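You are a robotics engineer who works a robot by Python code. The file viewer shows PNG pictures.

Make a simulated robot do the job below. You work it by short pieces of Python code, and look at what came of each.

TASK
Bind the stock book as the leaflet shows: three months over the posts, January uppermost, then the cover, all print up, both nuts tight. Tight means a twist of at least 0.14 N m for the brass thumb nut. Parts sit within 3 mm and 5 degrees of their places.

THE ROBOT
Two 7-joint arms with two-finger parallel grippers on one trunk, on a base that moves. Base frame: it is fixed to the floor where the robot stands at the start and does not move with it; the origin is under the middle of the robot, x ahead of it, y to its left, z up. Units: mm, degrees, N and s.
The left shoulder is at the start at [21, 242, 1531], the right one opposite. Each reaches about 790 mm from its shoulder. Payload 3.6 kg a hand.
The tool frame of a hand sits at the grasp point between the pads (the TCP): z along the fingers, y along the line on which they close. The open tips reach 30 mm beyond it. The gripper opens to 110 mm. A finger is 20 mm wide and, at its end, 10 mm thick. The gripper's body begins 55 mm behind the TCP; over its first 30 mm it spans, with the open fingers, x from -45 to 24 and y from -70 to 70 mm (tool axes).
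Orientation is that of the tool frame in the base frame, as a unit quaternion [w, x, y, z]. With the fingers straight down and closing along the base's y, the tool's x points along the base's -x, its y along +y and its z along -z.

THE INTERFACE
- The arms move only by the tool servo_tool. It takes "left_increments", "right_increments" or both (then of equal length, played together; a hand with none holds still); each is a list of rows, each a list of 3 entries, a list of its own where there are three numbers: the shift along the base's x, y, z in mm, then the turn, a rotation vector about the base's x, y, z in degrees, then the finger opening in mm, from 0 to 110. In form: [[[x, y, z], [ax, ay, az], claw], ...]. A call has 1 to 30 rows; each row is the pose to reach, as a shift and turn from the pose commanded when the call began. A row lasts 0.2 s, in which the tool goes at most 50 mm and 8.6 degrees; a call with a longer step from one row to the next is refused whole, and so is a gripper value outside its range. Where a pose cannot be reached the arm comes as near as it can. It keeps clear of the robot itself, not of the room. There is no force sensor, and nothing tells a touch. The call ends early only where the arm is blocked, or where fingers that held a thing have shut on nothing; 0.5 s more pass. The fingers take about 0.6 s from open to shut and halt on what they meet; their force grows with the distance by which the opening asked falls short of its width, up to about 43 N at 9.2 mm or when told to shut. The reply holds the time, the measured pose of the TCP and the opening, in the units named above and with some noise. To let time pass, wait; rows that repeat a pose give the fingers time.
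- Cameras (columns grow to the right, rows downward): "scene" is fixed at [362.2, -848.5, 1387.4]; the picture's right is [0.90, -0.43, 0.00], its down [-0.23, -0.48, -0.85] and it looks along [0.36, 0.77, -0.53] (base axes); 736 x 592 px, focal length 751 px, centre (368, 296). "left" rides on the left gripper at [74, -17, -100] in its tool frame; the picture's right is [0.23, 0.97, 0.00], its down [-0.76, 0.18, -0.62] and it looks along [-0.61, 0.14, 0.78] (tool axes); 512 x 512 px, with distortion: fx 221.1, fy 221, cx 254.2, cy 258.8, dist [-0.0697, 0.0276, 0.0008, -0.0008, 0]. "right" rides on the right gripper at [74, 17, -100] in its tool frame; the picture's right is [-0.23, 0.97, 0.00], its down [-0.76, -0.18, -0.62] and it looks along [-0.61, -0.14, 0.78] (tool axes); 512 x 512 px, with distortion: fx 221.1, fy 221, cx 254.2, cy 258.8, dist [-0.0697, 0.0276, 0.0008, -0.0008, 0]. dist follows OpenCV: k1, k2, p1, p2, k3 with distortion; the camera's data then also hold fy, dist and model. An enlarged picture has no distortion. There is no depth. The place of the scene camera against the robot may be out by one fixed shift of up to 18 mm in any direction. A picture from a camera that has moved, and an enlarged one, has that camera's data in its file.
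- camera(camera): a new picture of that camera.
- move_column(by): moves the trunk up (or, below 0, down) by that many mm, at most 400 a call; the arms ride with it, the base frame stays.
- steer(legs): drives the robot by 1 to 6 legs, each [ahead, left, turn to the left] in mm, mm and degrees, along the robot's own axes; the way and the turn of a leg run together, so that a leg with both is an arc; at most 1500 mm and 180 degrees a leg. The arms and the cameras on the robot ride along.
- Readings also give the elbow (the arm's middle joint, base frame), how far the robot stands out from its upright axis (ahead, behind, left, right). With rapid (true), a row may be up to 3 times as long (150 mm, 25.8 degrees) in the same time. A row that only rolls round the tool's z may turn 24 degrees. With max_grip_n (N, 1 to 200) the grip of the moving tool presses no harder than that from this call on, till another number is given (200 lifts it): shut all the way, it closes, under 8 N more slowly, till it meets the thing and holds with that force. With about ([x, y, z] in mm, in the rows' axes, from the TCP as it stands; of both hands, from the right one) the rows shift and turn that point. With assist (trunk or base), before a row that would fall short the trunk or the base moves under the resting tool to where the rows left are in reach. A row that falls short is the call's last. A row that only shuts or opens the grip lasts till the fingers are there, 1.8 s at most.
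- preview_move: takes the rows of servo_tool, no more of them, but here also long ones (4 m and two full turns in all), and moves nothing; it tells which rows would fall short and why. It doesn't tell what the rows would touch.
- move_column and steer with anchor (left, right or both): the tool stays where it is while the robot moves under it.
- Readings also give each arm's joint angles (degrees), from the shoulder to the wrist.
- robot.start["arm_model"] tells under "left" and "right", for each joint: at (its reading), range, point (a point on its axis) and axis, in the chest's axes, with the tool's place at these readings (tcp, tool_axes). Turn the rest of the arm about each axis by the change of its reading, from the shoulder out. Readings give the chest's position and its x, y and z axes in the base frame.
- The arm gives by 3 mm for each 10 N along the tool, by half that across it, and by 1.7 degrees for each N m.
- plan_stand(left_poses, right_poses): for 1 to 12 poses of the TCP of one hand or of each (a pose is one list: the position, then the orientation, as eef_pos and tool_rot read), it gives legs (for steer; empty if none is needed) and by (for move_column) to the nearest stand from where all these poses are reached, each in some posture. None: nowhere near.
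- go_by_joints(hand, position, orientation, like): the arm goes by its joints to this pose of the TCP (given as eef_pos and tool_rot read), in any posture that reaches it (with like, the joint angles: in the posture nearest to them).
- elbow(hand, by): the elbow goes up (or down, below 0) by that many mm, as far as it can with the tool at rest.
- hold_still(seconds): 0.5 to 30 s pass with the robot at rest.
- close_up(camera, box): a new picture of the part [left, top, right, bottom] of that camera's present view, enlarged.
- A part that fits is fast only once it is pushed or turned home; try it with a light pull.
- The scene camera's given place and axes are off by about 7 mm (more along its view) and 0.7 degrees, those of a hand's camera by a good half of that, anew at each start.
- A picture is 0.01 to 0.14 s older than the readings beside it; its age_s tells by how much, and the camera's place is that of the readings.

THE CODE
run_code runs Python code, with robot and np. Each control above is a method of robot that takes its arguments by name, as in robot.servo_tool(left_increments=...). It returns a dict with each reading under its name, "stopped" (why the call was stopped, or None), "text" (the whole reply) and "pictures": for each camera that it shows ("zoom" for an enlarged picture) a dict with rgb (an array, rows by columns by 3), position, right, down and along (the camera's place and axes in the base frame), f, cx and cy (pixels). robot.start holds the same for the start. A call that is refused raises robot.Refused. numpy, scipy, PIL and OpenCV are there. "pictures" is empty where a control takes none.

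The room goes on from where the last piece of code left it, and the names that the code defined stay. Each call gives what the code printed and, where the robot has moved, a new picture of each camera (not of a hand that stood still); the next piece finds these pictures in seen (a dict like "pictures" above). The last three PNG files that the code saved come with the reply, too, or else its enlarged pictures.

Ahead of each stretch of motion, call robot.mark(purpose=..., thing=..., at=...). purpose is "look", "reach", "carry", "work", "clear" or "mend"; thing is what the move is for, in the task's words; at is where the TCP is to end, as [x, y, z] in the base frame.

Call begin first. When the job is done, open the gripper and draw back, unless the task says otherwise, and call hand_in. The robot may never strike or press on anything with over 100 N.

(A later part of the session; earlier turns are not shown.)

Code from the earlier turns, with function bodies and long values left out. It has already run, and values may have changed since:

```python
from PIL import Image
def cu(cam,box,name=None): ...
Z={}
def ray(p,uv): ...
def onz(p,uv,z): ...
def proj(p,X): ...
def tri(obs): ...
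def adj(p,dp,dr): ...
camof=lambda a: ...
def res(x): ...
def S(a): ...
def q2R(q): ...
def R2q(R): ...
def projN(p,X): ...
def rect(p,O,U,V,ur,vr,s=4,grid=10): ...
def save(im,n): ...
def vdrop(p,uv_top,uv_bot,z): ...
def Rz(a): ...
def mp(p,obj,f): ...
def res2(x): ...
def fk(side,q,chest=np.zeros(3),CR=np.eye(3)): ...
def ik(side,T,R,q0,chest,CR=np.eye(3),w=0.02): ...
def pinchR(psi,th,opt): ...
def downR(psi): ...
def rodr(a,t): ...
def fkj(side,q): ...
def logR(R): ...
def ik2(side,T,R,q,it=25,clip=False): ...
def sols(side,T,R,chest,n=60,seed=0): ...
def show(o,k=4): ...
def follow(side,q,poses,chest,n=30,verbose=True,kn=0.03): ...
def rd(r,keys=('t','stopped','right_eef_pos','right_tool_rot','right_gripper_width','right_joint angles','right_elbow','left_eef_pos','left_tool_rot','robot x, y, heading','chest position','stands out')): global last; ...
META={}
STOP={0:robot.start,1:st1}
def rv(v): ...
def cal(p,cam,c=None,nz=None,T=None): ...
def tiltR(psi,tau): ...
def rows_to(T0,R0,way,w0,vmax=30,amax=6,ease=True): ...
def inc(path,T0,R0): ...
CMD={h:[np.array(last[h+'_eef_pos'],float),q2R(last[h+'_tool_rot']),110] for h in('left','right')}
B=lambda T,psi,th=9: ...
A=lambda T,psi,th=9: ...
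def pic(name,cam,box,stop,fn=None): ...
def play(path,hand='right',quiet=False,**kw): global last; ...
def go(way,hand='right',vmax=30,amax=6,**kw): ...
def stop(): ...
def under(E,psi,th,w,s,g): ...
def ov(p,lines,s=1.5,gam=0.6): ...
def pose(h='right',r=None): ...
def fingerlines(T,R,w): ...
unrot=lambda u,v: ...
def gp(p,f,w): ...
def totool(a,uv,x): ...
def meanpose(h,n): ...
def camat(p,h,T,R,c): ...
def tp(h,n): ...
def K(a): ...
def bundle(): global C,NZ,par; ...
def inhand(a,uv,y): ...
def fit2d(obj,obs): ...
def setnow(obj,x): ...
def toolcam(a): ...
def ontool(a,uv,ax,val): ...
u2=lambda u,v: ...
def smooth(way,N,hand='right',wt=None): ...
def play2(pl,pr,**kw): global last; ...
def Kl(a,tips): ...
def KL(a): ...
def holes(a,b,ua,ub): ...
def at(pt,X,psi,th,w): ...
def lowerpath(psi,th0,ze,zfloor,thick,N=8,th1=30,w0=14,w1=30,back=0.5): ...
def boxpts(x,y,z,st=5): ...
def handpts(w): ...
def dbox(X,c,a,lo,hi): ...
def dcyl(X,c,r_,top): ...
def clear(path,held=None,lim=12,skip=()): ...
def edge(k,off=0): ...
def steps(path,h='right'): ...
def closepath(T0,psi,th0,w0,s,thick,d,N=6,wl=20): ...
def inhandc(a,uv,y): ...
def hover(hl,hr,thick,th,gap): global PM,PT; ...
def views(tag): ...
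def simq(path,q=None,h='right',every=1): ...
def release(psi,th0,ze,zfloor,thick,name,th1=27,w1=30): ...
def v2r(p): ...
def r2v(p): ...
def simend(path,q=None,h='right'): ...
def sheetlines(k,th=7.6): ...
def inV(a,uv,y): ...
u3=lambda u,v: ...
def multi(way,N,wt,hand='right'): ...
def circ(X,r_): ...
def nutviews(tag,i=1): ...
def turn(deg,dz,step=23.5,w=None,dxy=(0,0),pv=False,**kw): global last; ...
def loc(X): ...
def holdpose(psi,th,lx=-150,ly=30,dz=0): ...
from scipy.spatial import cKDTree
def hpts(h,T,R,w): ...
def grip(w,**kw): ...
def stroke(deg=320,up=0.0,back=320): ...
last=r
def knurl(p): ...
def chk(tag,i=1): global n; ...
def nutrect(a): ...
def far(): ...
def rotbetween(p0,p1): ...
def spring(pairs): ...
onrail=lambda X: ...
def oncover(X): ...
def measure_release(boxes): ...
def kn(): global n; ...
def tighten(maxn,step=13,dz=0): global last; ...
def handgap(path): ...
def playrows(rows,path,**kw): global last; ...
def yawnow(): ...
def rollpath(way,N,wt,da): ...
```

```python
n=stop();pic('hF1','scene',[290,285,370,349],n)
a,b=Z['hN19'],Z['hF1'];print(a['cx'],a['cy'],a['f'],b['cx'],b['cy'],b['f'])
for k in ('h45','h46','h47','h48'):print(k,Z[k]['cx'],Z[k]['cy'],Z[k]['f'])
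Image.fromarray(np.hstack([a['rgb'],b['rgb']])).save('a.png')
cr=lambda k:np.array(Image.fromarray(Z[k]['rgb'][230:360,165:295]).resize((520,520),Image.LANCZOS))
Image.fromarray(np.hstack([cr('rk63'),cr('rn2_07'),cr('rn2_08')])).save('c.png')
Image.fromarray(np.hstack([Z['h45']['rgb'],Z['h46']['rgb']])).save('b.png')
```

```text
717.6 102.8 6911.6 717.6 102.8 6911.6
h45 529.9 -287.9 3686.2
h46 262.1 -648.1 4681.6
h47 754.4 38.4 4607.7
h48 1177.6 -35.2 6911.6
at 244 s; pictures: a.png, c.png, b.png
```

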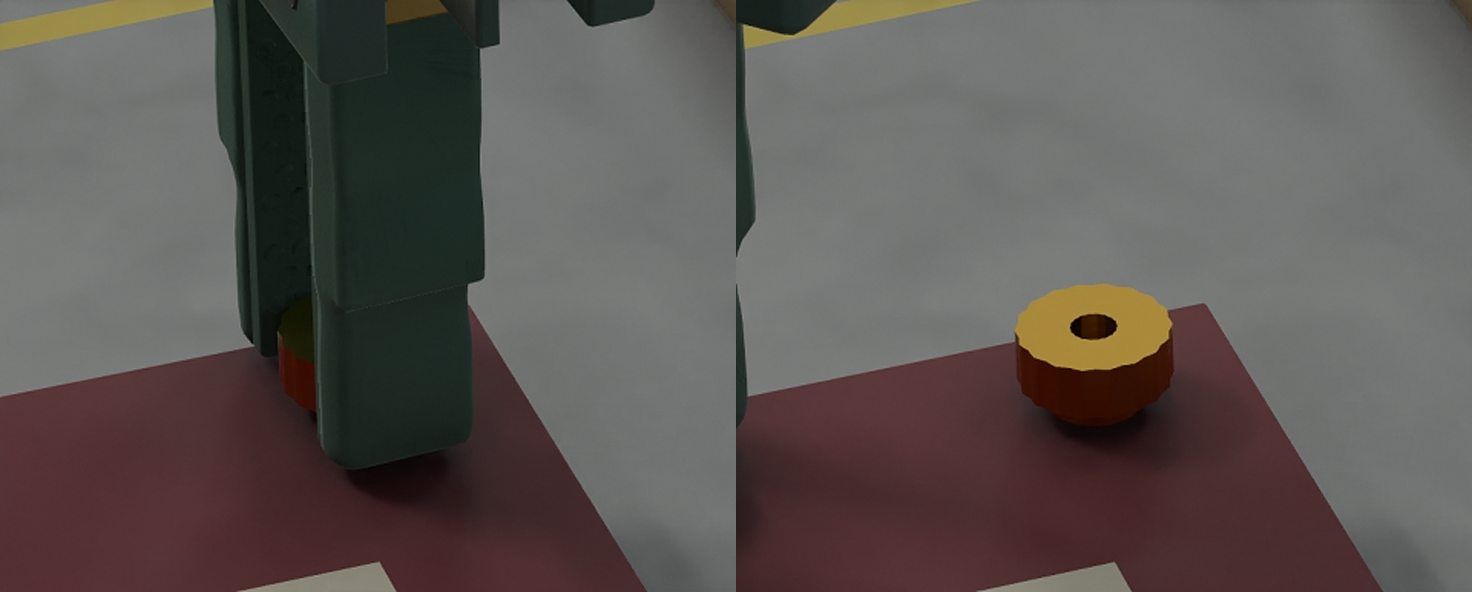

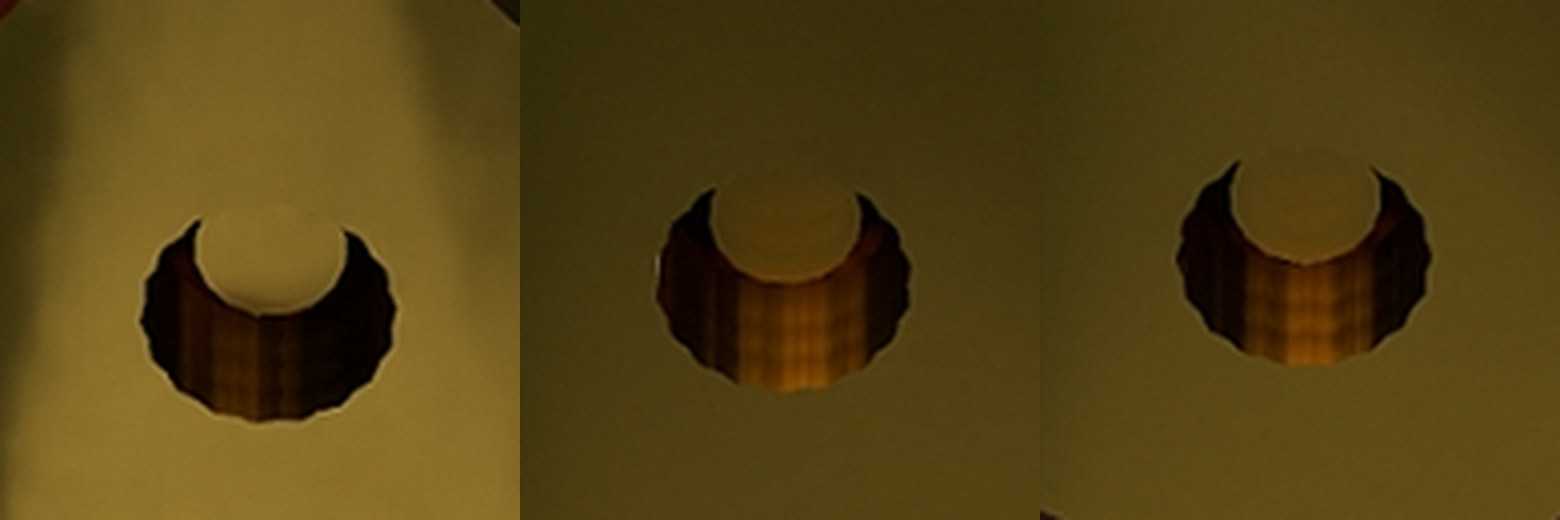

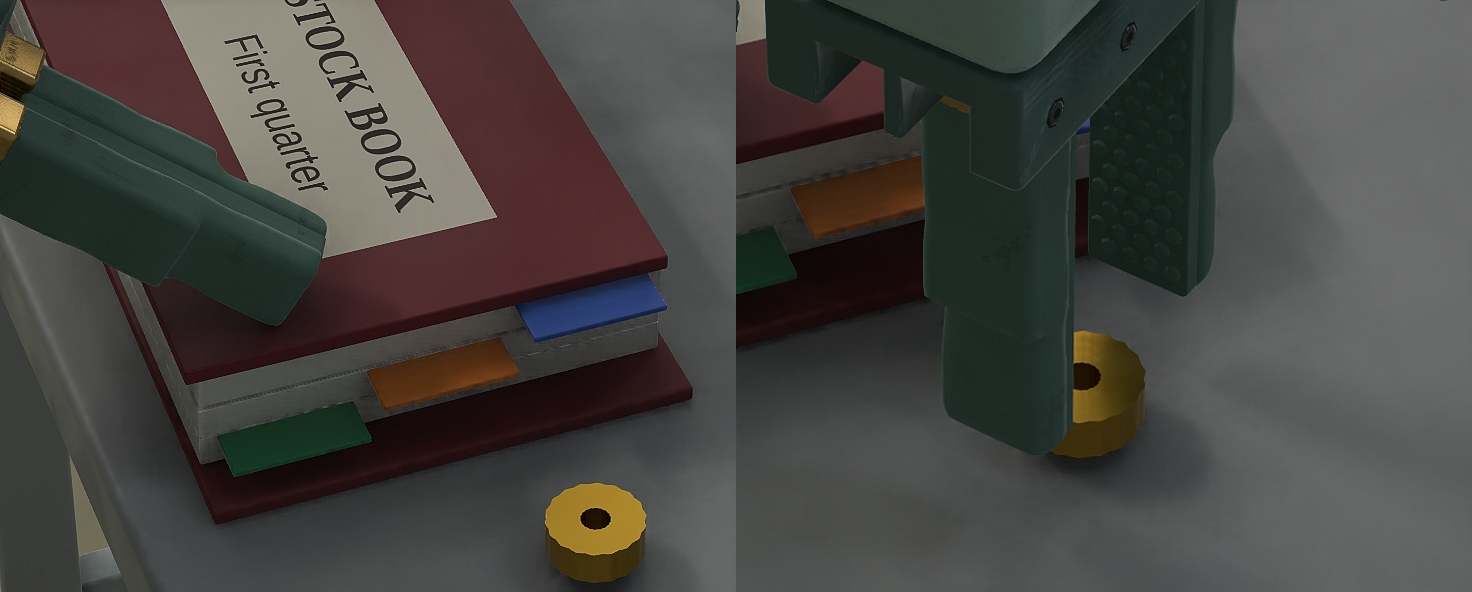

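```python
from scipy import ndimage as ndi
def prof(k,p0,p1,rng=(-70,70)):
    im=Z[k]['rgb'].astype(float);p0=np.array(p0,float);p1=np.array(p1,float);d=(p1-p0)/np.linalg.norm(p1-p0);nn=np.array([-d[1],d[0]])
    s=np.arange(rng[0],rng[1],0.1);t=np.linspace(0,1,40)
    P=p0+t[:,None,None]*(p1-p0)+s[None,:,None]*nn
    return s,np.stack([ndi.map_coordinates(im[...,c],[P[...,1],P[...,0]],order=3,mode='nearest').mean(0) for c in range(3)],1)
from scipy.signal import find_peaks
for k in ('rn2_01','rn2_02','rn2_03','rn2_04','rn2_07'):
    s,p=prof(k,(400,88),(500,118));g=np.abs(ndi.gaussian_filter1d(p[:,1],8,order=1));pk,_=find_peaks(g,height=0.25,distance=30)
    print(k,STOP[META[k][1]]['right_eef_pos'],[(round(s[i],1),round(g[i],1)) for i in pk])
z=Z['h47'];sc=z['f']/751.26;box=[368-z['cx']/sc,296-z['cy']/sc];print(sc,box,736/sc,592/sc)
pic('hF2','scene',[245,290,365,386],n);print(Z['hF2']['cx'],Z['hF2']['cy'])
Image.fromarray(np.hstack([Z['h47']['rgb'],Z['hF2']['rgb']])).save('a.png')
```

```text
rn2_01 [599.3, -86.1, 866.0] [(np.float64(-68.5), np.float64(0.3)), (np.float64(-65.2), np.float64(1.4)), (np.float64(-57.6), np.float64(0.7)), (np.float64(-35.3), np.float64(5.3)), (np.float64(-14.7), np.float64(0.5)), (np.float64(14.5), np.float64(6.3)), (np.float64(25.9), np.float64(0.5)), (np.float64(29.1), np.float64(0.4)), (np.float64(57.5), np.float64(0.6))]
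rn2_02 [599.0, -86.9, 866.5] [(np.float64(-61.5), np.float64(1.6)), (np.float64(-53.8), np.float64(0.7)), (np.float64(-31.6), np.float64(5.6)), (np.float64(-11.0), np.float64(0.6)), (np.float64(18.0), np.float64(6.6)), (np.float64(29.3), np.float64(0.5)), (np.float64(32.7), np.float64(0.5)), (np.float64(57.5), np.float64(0.6))]
rn2_03 [599.0, -86.3, 865.2] [(np.float64(-57.7), np.float64(1.5)), (np.float64(-49.8), np.float64(0.7)), (np.float64(-27.6), np.float64(5.3)), (np.float64(-4.4), np.float64(0.5)), (np.float64(23.1), np.float64(6.3)), (np.float64(34.6), np.float64(0.5)), (np.float64(37.8), np.float64(0.4)), (np.float64(57.5), np.float64(0.6))]
rn2_04 [600.3, -86.5, 864.7] [(np.float64(-58.9), np.float64(0.3)), (np.float64(-55.6), np.float64(1.5)), (np.float64(-47.8), np.float64(0.7)), (np.float64(-25.4), np.float64(5.5)), (np.float64(-4.4), np.float64(0.5)), (np.float64(25.6), np.float64(6.5)), (np.float64(37.2), np.float64(0.5)), (np.float64(40.3), np.float64(0.4)), (np.float64(57.5), np.float64(0.6))]
rn2_07 [599.8, -86.5, 863.7] [(np.float64(-51.5), np.float64(1.2)), (np.float64(-43.6), np.float64(0.6)), (np.float64(-21.6), np.float64(4.3)), (np.float64(-1.0), np.float64(0.3)), (np.float64(27.7), np.float64(5.0)), (np.float64(39.2), np.float64(0.4)), (np.float64(42.6), np.float64(0.4)), (np.float64(57.7), np.float64(0.6))]
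6.133296062614807 [244.99925255550494, 289.7390923888274] 120.00072921414154 96.52232567224429
754.4 38.4
at 244 s; pictures: a.png
```

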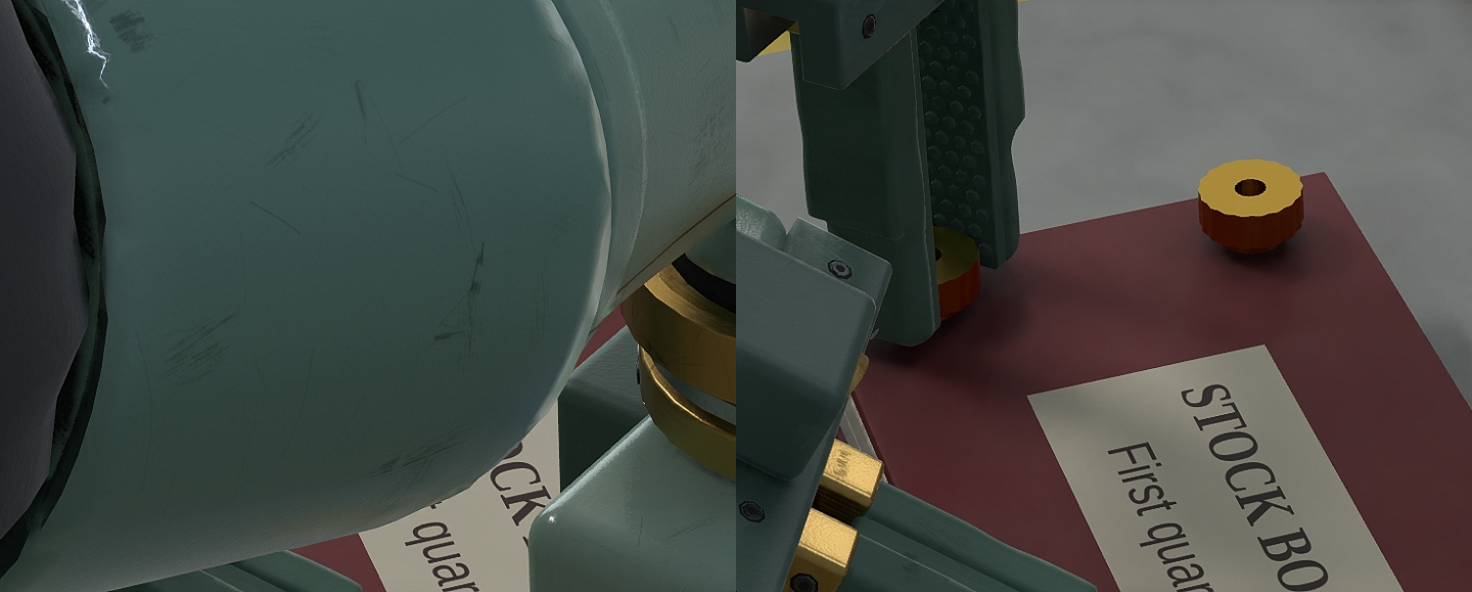

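```python
pic('rF3','right',[225,180,355,310],n,'c.png')
rows,path=rollpath([(CMD['right'][0]+[1,0,14],34),(CMD['right'][0]+[35,-2.5,20],34),(CMD['right'][0]+[69,-5,14],34),(CMD['right'][0]+[69.8,-5,0.2],32)],13,[1,0.9,0.9,1],95)
print(robot.preview_move(right_increments=rows)['text'][:600]);print(handgap(path));print(np.array([r[0]+[r[1][2],r[2]] for r in rows]))
```

```text
every row is in reach
31
[[ 0.02  0.    2.7   3.96  8.  ]
 [ 0.15  0.    6.32 11.88 18.5 ]
 [ 0.44  0.   10.27 19.79 28.8 ]
 [ 0.97  0.   13.84 27.71 34.  ]
 [ 9.01 -0.57 17.08 35.62 34.  ]
 [26.7  -1.89 19.6  43.54 34.  ]
 [43.31 -3.11 19.59 51.46 34.  ]
 [61.04 -4.43 17.07 59.38 34.  ]
 [69.03 -5.   13.84 67.29 34.  ]
 [69.45 -5.   10.3  75.21 33.7 ]
 [69.68 -5.    6.41 83.12 33.1 ]
 [69.78 -5.    2.86 91.04 32.5 ]
 [69.8  -5.    0.2  95.   32.  ]]
at 244 s; pictures: scene, c.png
```

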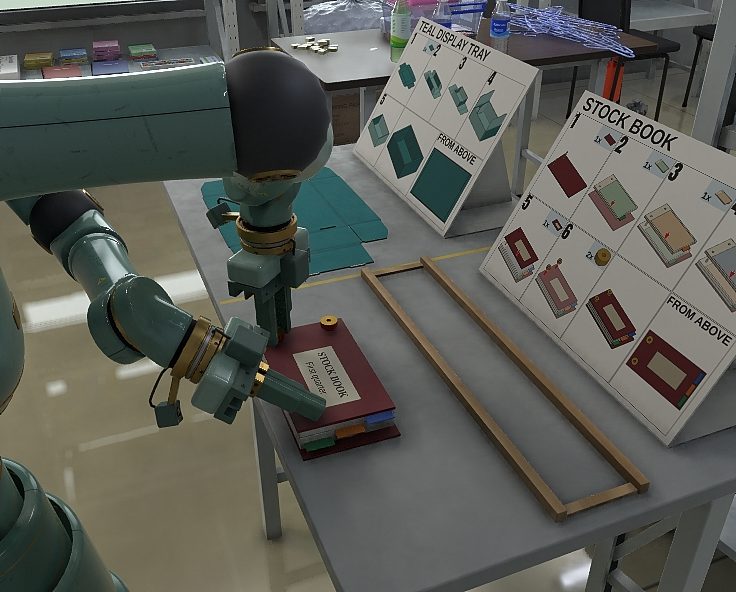

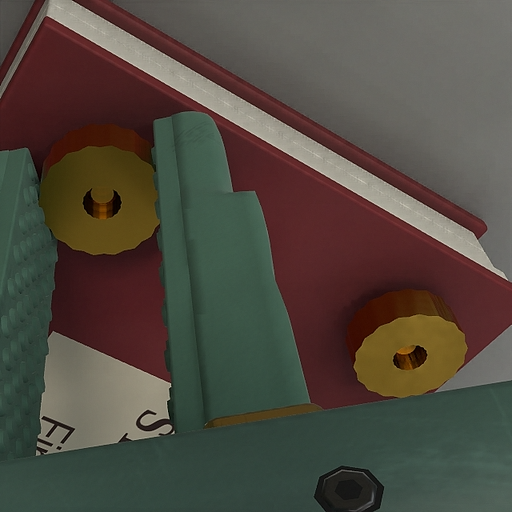

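```python
A=onz(K('rF3'),(102,203),842.6);B=onz(K('rF3'),(410.5,357.5),842.8);d=B-A;print(A,B,d)
assert np.linalg.norm(d[:2]-[69.8,-5])<2
T0=CMD['right'][0].copy();Te=T0+[d[0],d[1],0.2]
robot.mark(purpose='reach',thing='first brass thumb nut',at=Te.round(1).tolist())
grip(32)
rows,path=rollpath([(T0+[1,0,14],32),((T0+Te)/2+[0,0,20],32),(Te+[-0.8,0,14],32),(Te,32)],13,[1,0.9,0.9,1],100)
playrows(rows,path)
chk('n1_20',1)
```

```text
[598.98 -86.86 842.6 ] [669.   -92.66 842.8 ] [70.03 -5.81  0.2 ]
t 247.2 None [668.5, -90.7, 865.0] dT [-1.07  1.4   0.88] dR [0.   0.   0.05] 31.6 [93.0, 20.8, -107.3, 85.2, 110.7, -83.8, 41.8] [212.4, 0.5, 1191.3]
knurl (17, -9.5, np.float64(0.076))
yaw lag [-0.02  0.11  0.06]
at 247 s; pictures: scene, right, c.png, a.png
```

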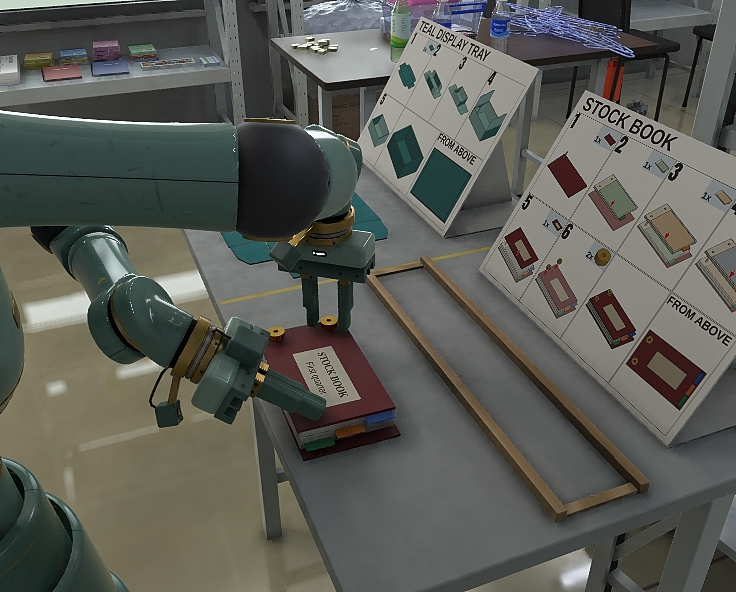

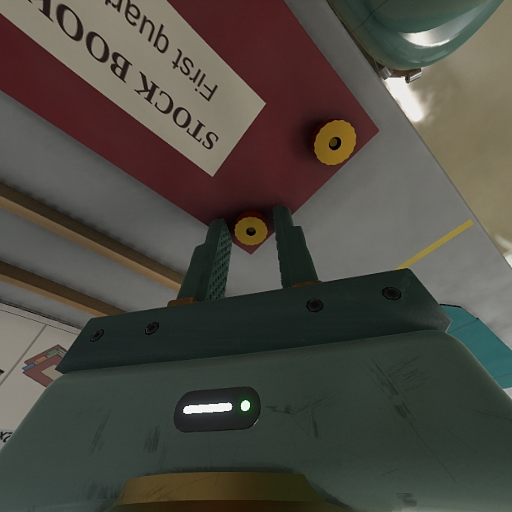

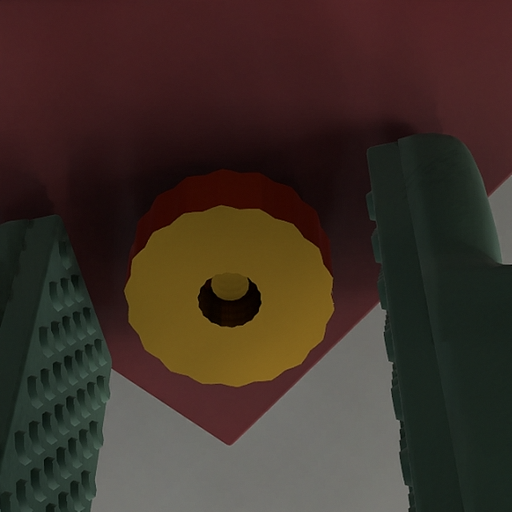

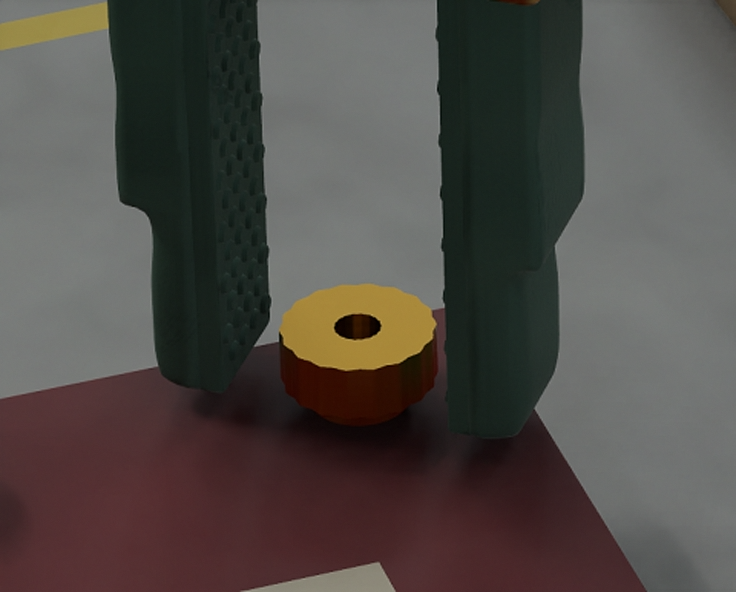

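```python
robot.mark(purpose='work',thing='first brass thumb nut',at=CMD['right'][0].round(1).tolist())
grip(0);print('w',last['right_gripper_width'],np.degrees(logR(q2R(last['right_tool_rot'])@CMD['right'][1].T)))
tighten(3,13,0)
chk('n1_21',1)
```

```text
w 20.6 [0.   0.   0.05]
0 slip 10.6 nut 2.4 lag 0.43 w 21.1 q7 54.1 None
1 slip 14.3 nut 1.1 lag 0.2 w 20.6 q7 66.9 None
knurl (17, 4.5, np.float64(0.087))
yaw lag [-0.28  0.06  0.2 ]
at 250 s; pictures: scene, right, c.png, a.png
```

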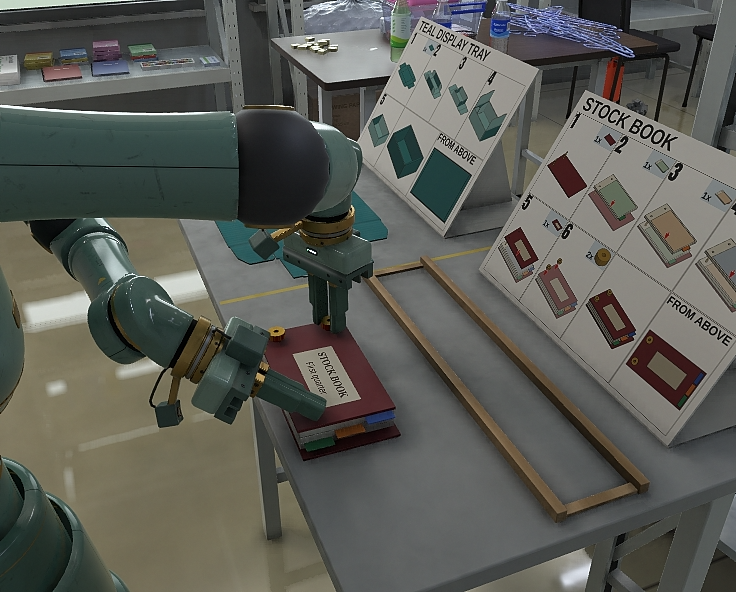

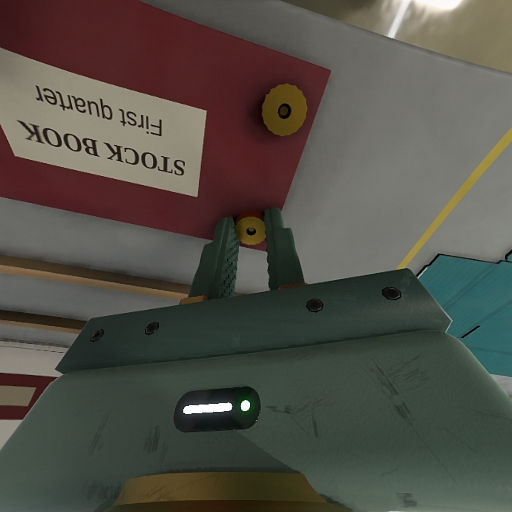

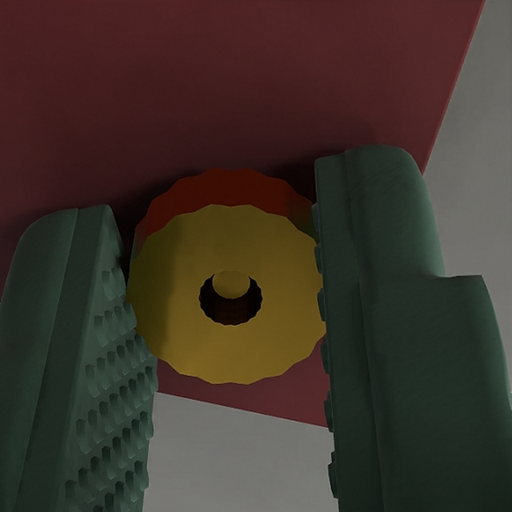

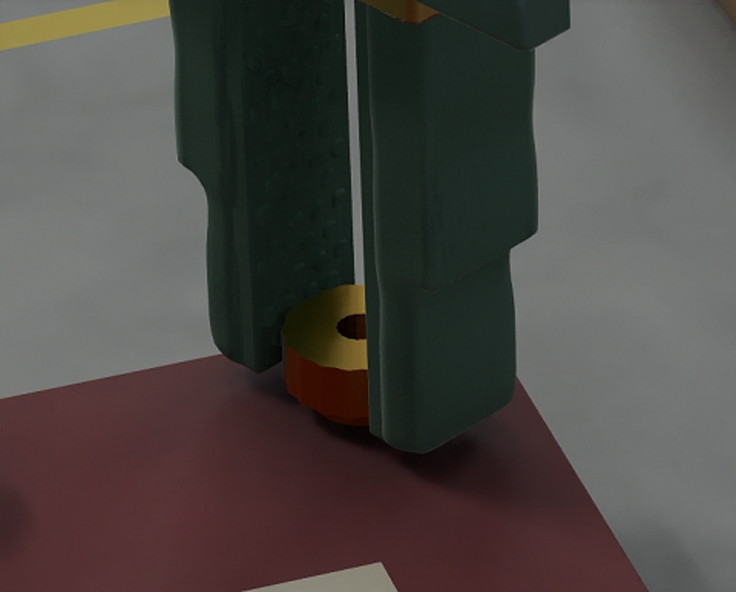

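```python
tighten(1,13,0)
chk('n1_22',1)
```

```text
0 slip 13.7 nut -0.7 lag 0.42 w 21.1 q7 79.4 None
knurl (17, -9.2, np.float64(0.065))
yaw lag [-0.07 -0.02  0.42]
at 251 s; pictures: scene, right, c.png, a.png
```

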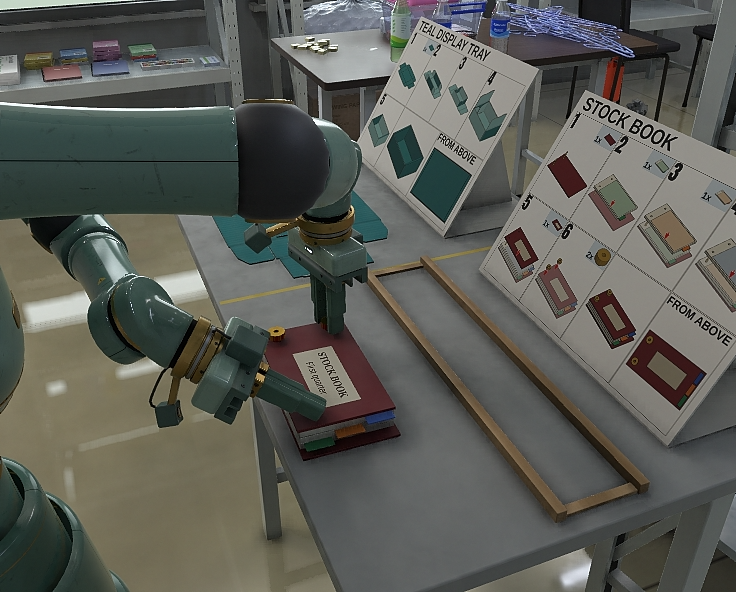

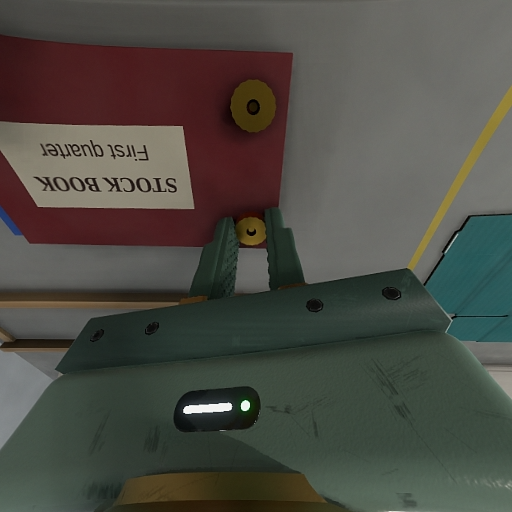

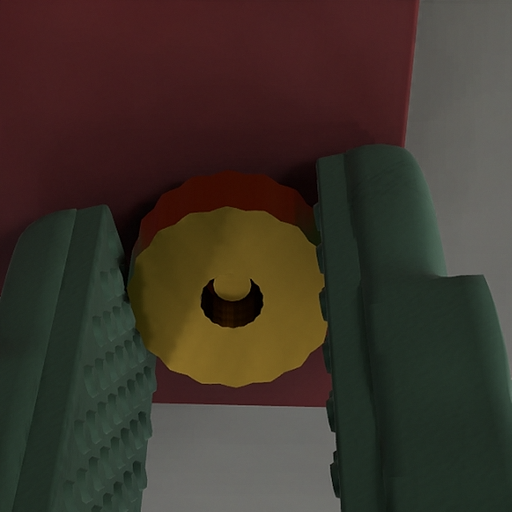

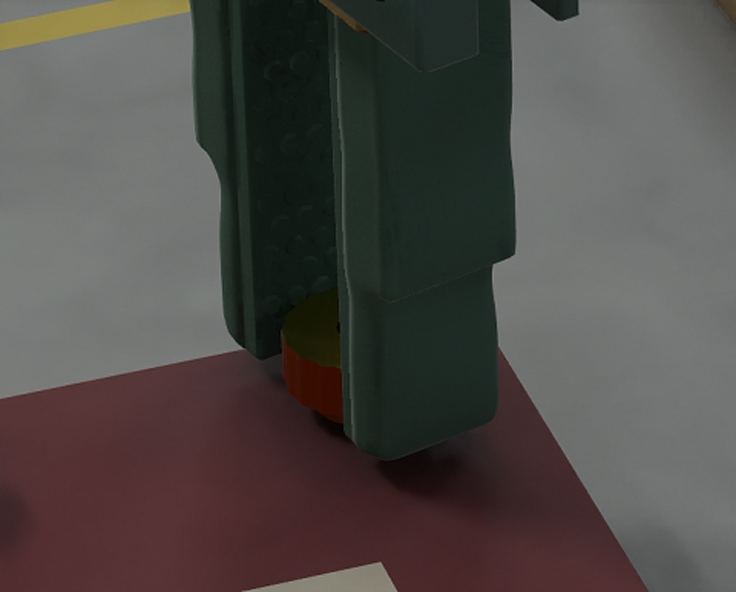

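```python
TR,RR,_=CMD['right'];TL,RL,_=CMD['left']
sav=CMD['right'][2];CMD['right'][2]=36
N=15
pr=smooth([(TR+[0,0,35],RR,50),(np.array([650,-110,985.]),RR,80),(np.array([580,-230,1030.]),Rz(10)@RR,80)],N,'right',wt=[0.7,1,1.3])
CMD['right'][2]=sav
pl=smooth([(TL+[-2,1,18],RL,0),(np.array([545,-185,897.]),tiltR(-38,58),35),(np.array([500,10,960.]),tiltR(-55,46),80)],N,'left',wt=[0.5,0.7,1.8])
print(steps(pr),steps(pl,'left'),simend(pr),simend(pl,h='left'))
print([round(cKDTree(hpts('left',*a)).query(hpts('right',*b))[0].min()) for a,b in zip(pl,pr)])
print([round(hpts('left',*a)[:,2].min()) for a in [CMD['left']]+pl]);print([round(a[2]) for a in pl])
print(robot.preview_move(left_increments=inc(pl,TL,RL),right_increments=inc(pr,TR,RR))['text'][:700])
```

```text
(np.float64(29.1), np.float64(2.1)) (np.float64(30.7), np.float64(4.1)) (array([ 120.,   53., -110.,  120.,  130.,  -98.,   75.]), np.float64(0.2), np.float64(5.0), np.float64(112.0), array([ 430., -475., 1256.])) (array([ 48.,  33., -68., 142.,  56., -93.,  63.]), np.float64(10.9), np.float64(10.0), np.float64(-1.0), array([416., 390., 982.]))
[80, 81, 82, 84, 81, 83, 83, 85, 74, 70, 88, 119, 140, 161, 173]
[821, 823, 828, 834, 842, 853, 866, 878, 888, 898, 906, 914, 921, 926, 930, 932]
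[0, 0, 0, 1, 12, 29, 40, 50, 59, 66, 72, 76, 78, 80, 80]
every row is in reach
at 251 s; pictures: scene
```

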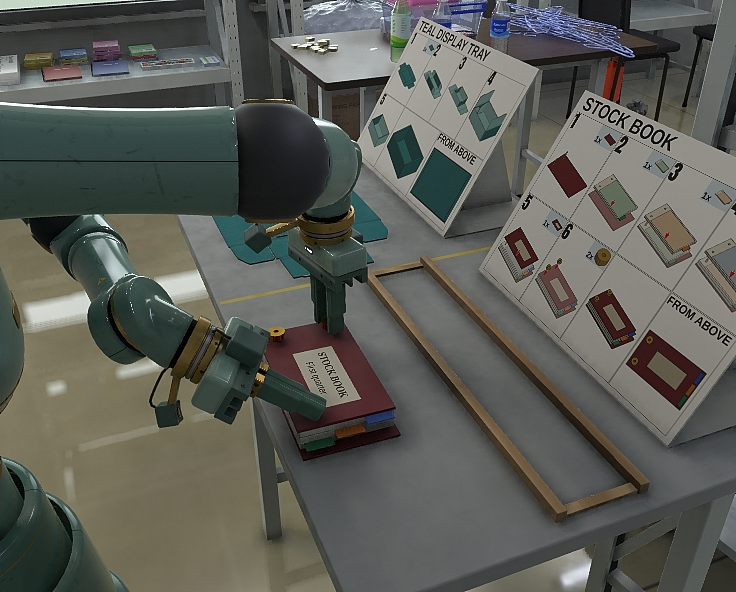

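```python
pl=smooth([(TL+[-2,1,18],RL,0),(np.array([545,-185,897.]),tiltR(-38,58),35),(np.array([525,30,965.]),tiltR(-60,44),80)],N,'left',wt=[0.5,0.7,1.8])
gap=min(cKDTree(hpts('left',*a)).query(hpts('right',*b))[0].min() for a,b in zip(pl,pr))
pv=robot.preview_move(left_increments=inc(pl,TL,RL),right_increments=inc(pr,TR,RR))['text'];print(gap,pv[:200],simend(pl,h='left'))
assert gap>50 and 'every row is in reach' in pv
robot.mark(purpose='clear',thing='stock book',at=[580,-230,1030])
grip(36)
play2(pl,pr)
n=stop()
pic('hE1','scene',[235,295,415,470],n,'a.png')
```

```text
62.378724164479024 every row is in reach (array([ 54.,  39., -67., 140.,  66., -83.,  53.]), np.float64(0.3), np.float64(10.0), np.float64(-1.0), array([ 426.,  420., 1018.]))
left [527.1, 29.9, 964.3] dT [ 2.1 -0.1 -0.7] dR [ 0.07 -0.11  0.12] w 78.4 [56.0, 39.8, -67.9, 139.9, 65.8, -82.8, 53.5]
right [578.8, -230.4, 1030.9] dT [-1.2 -0.4  0.9] dR [ 0.17 -0.32 -0.24] w 79.8 [119.8, 53.4, -109.3, 120.7, 129.9, -98.4, 75.8]
t 255.5 stopped None [212.9, 0.4, 1191.1]
at 255 s; pictures: scene, right, left, a.png
```

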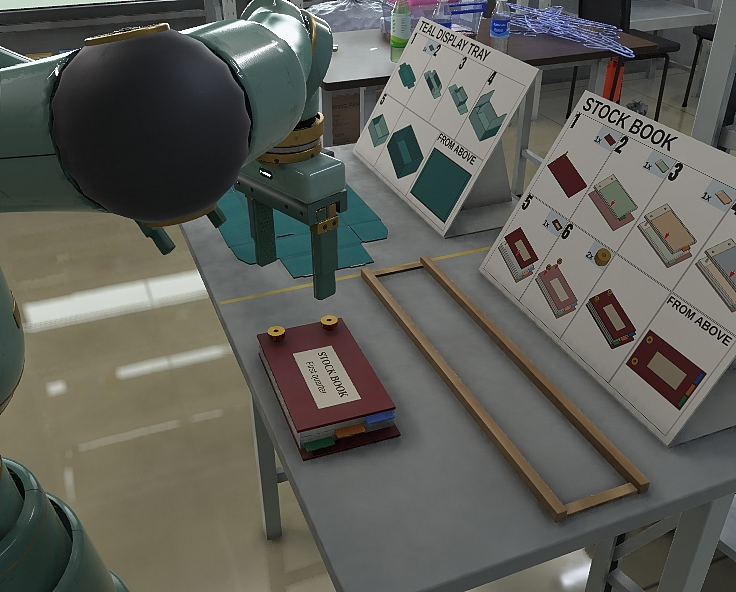

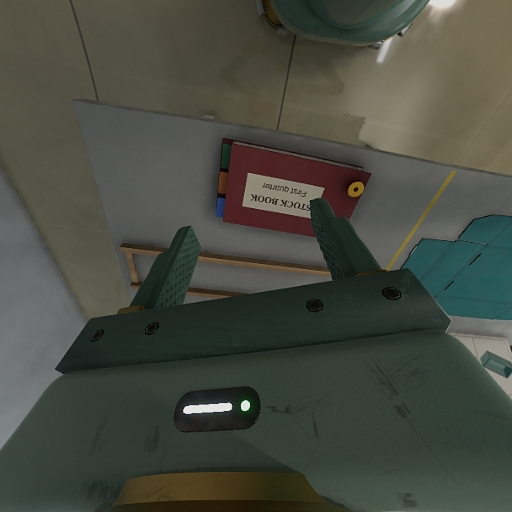

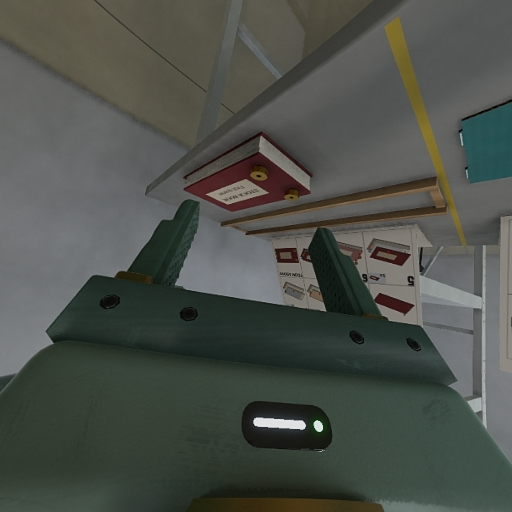

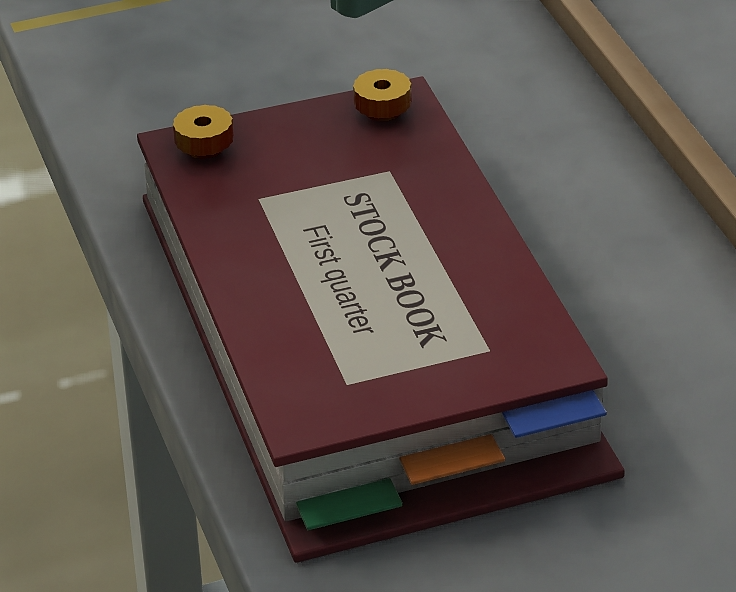

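```python
pic('lE','left',[180,110,320,250],n);pic('rE','right',[205,100,380,275],n)
Image.fromarray(np.hstack([Z['lE']['rgb'][::-1,::-1],Z['rE']['rgb'][::-1,::-1]])).save('c.png')
pic('hL','scene',[500,200,736,430],n,'b.png')
k=K('hE1')
for nm,uv,z in(('cov head near',(137,133),830.6),('cov head far',(423,76),830.6),('cov tail near',(275,459),830.8),('cov tail far',(607,380),830.8),('board tail near',(296,556),802.5),('board tail far',(624,472),802.5),('nut near',(202.5,121),842.6),('nut far',(382,84.5),842.8)):
    X=onz(k,uv,z);print(nm,X.round(1),np.round(loc(X),1))
```

```text
cov head near [579.6 -65.7 830.6] [ 19.4  55.1 830.6]
cov head far [692.8 -76.4 830.6] [ 16.7 -58.6 830.6]
cov tail near [ 562.6 -258.6  830.8] [-174.2   58.4  830.8]
cov tail far [ 675.1 -269.6  830.8] [-177.2  -54.7  830.8]
board tail near [ 562.3 -274.   802.5] [-189.6   57.6  802.5]
board tail far [ 674.6 -284.1  802.5] [-191.7  -55.2  802.5]
nut near [599.6 -85.7 842.6] [  0.9  33.7 842.6]
nut far [669.3 -92.1 842.8] [ -0.6 -36.3 842.8]
at 255 s; pictures: c.png, b.png
```

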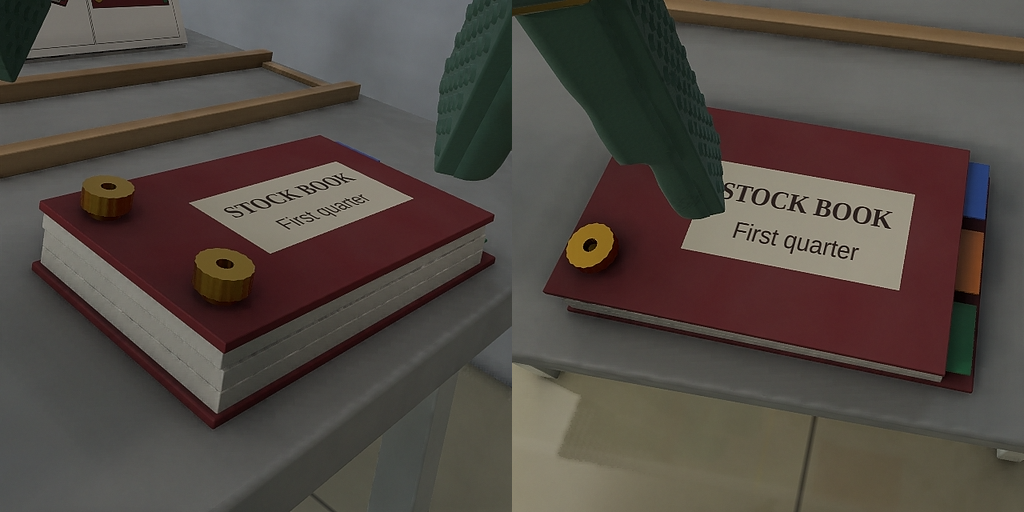

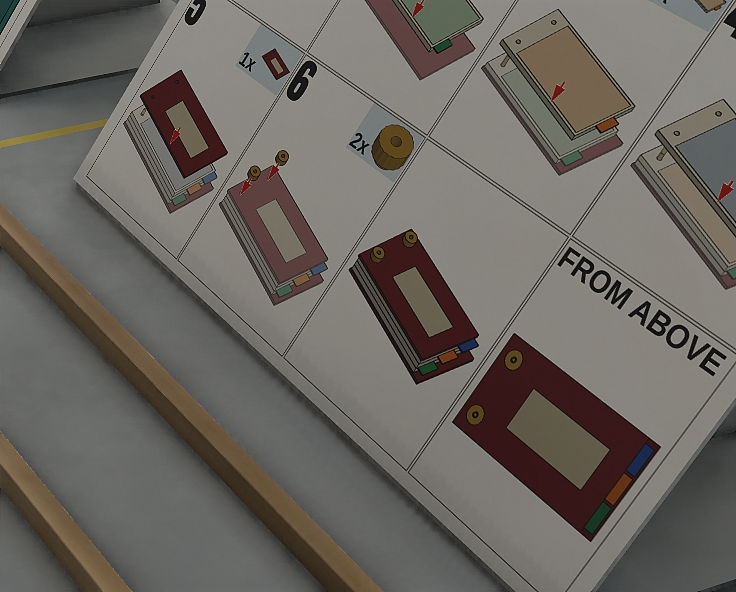

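Request:
hand_in()

```text
Handed in.
```

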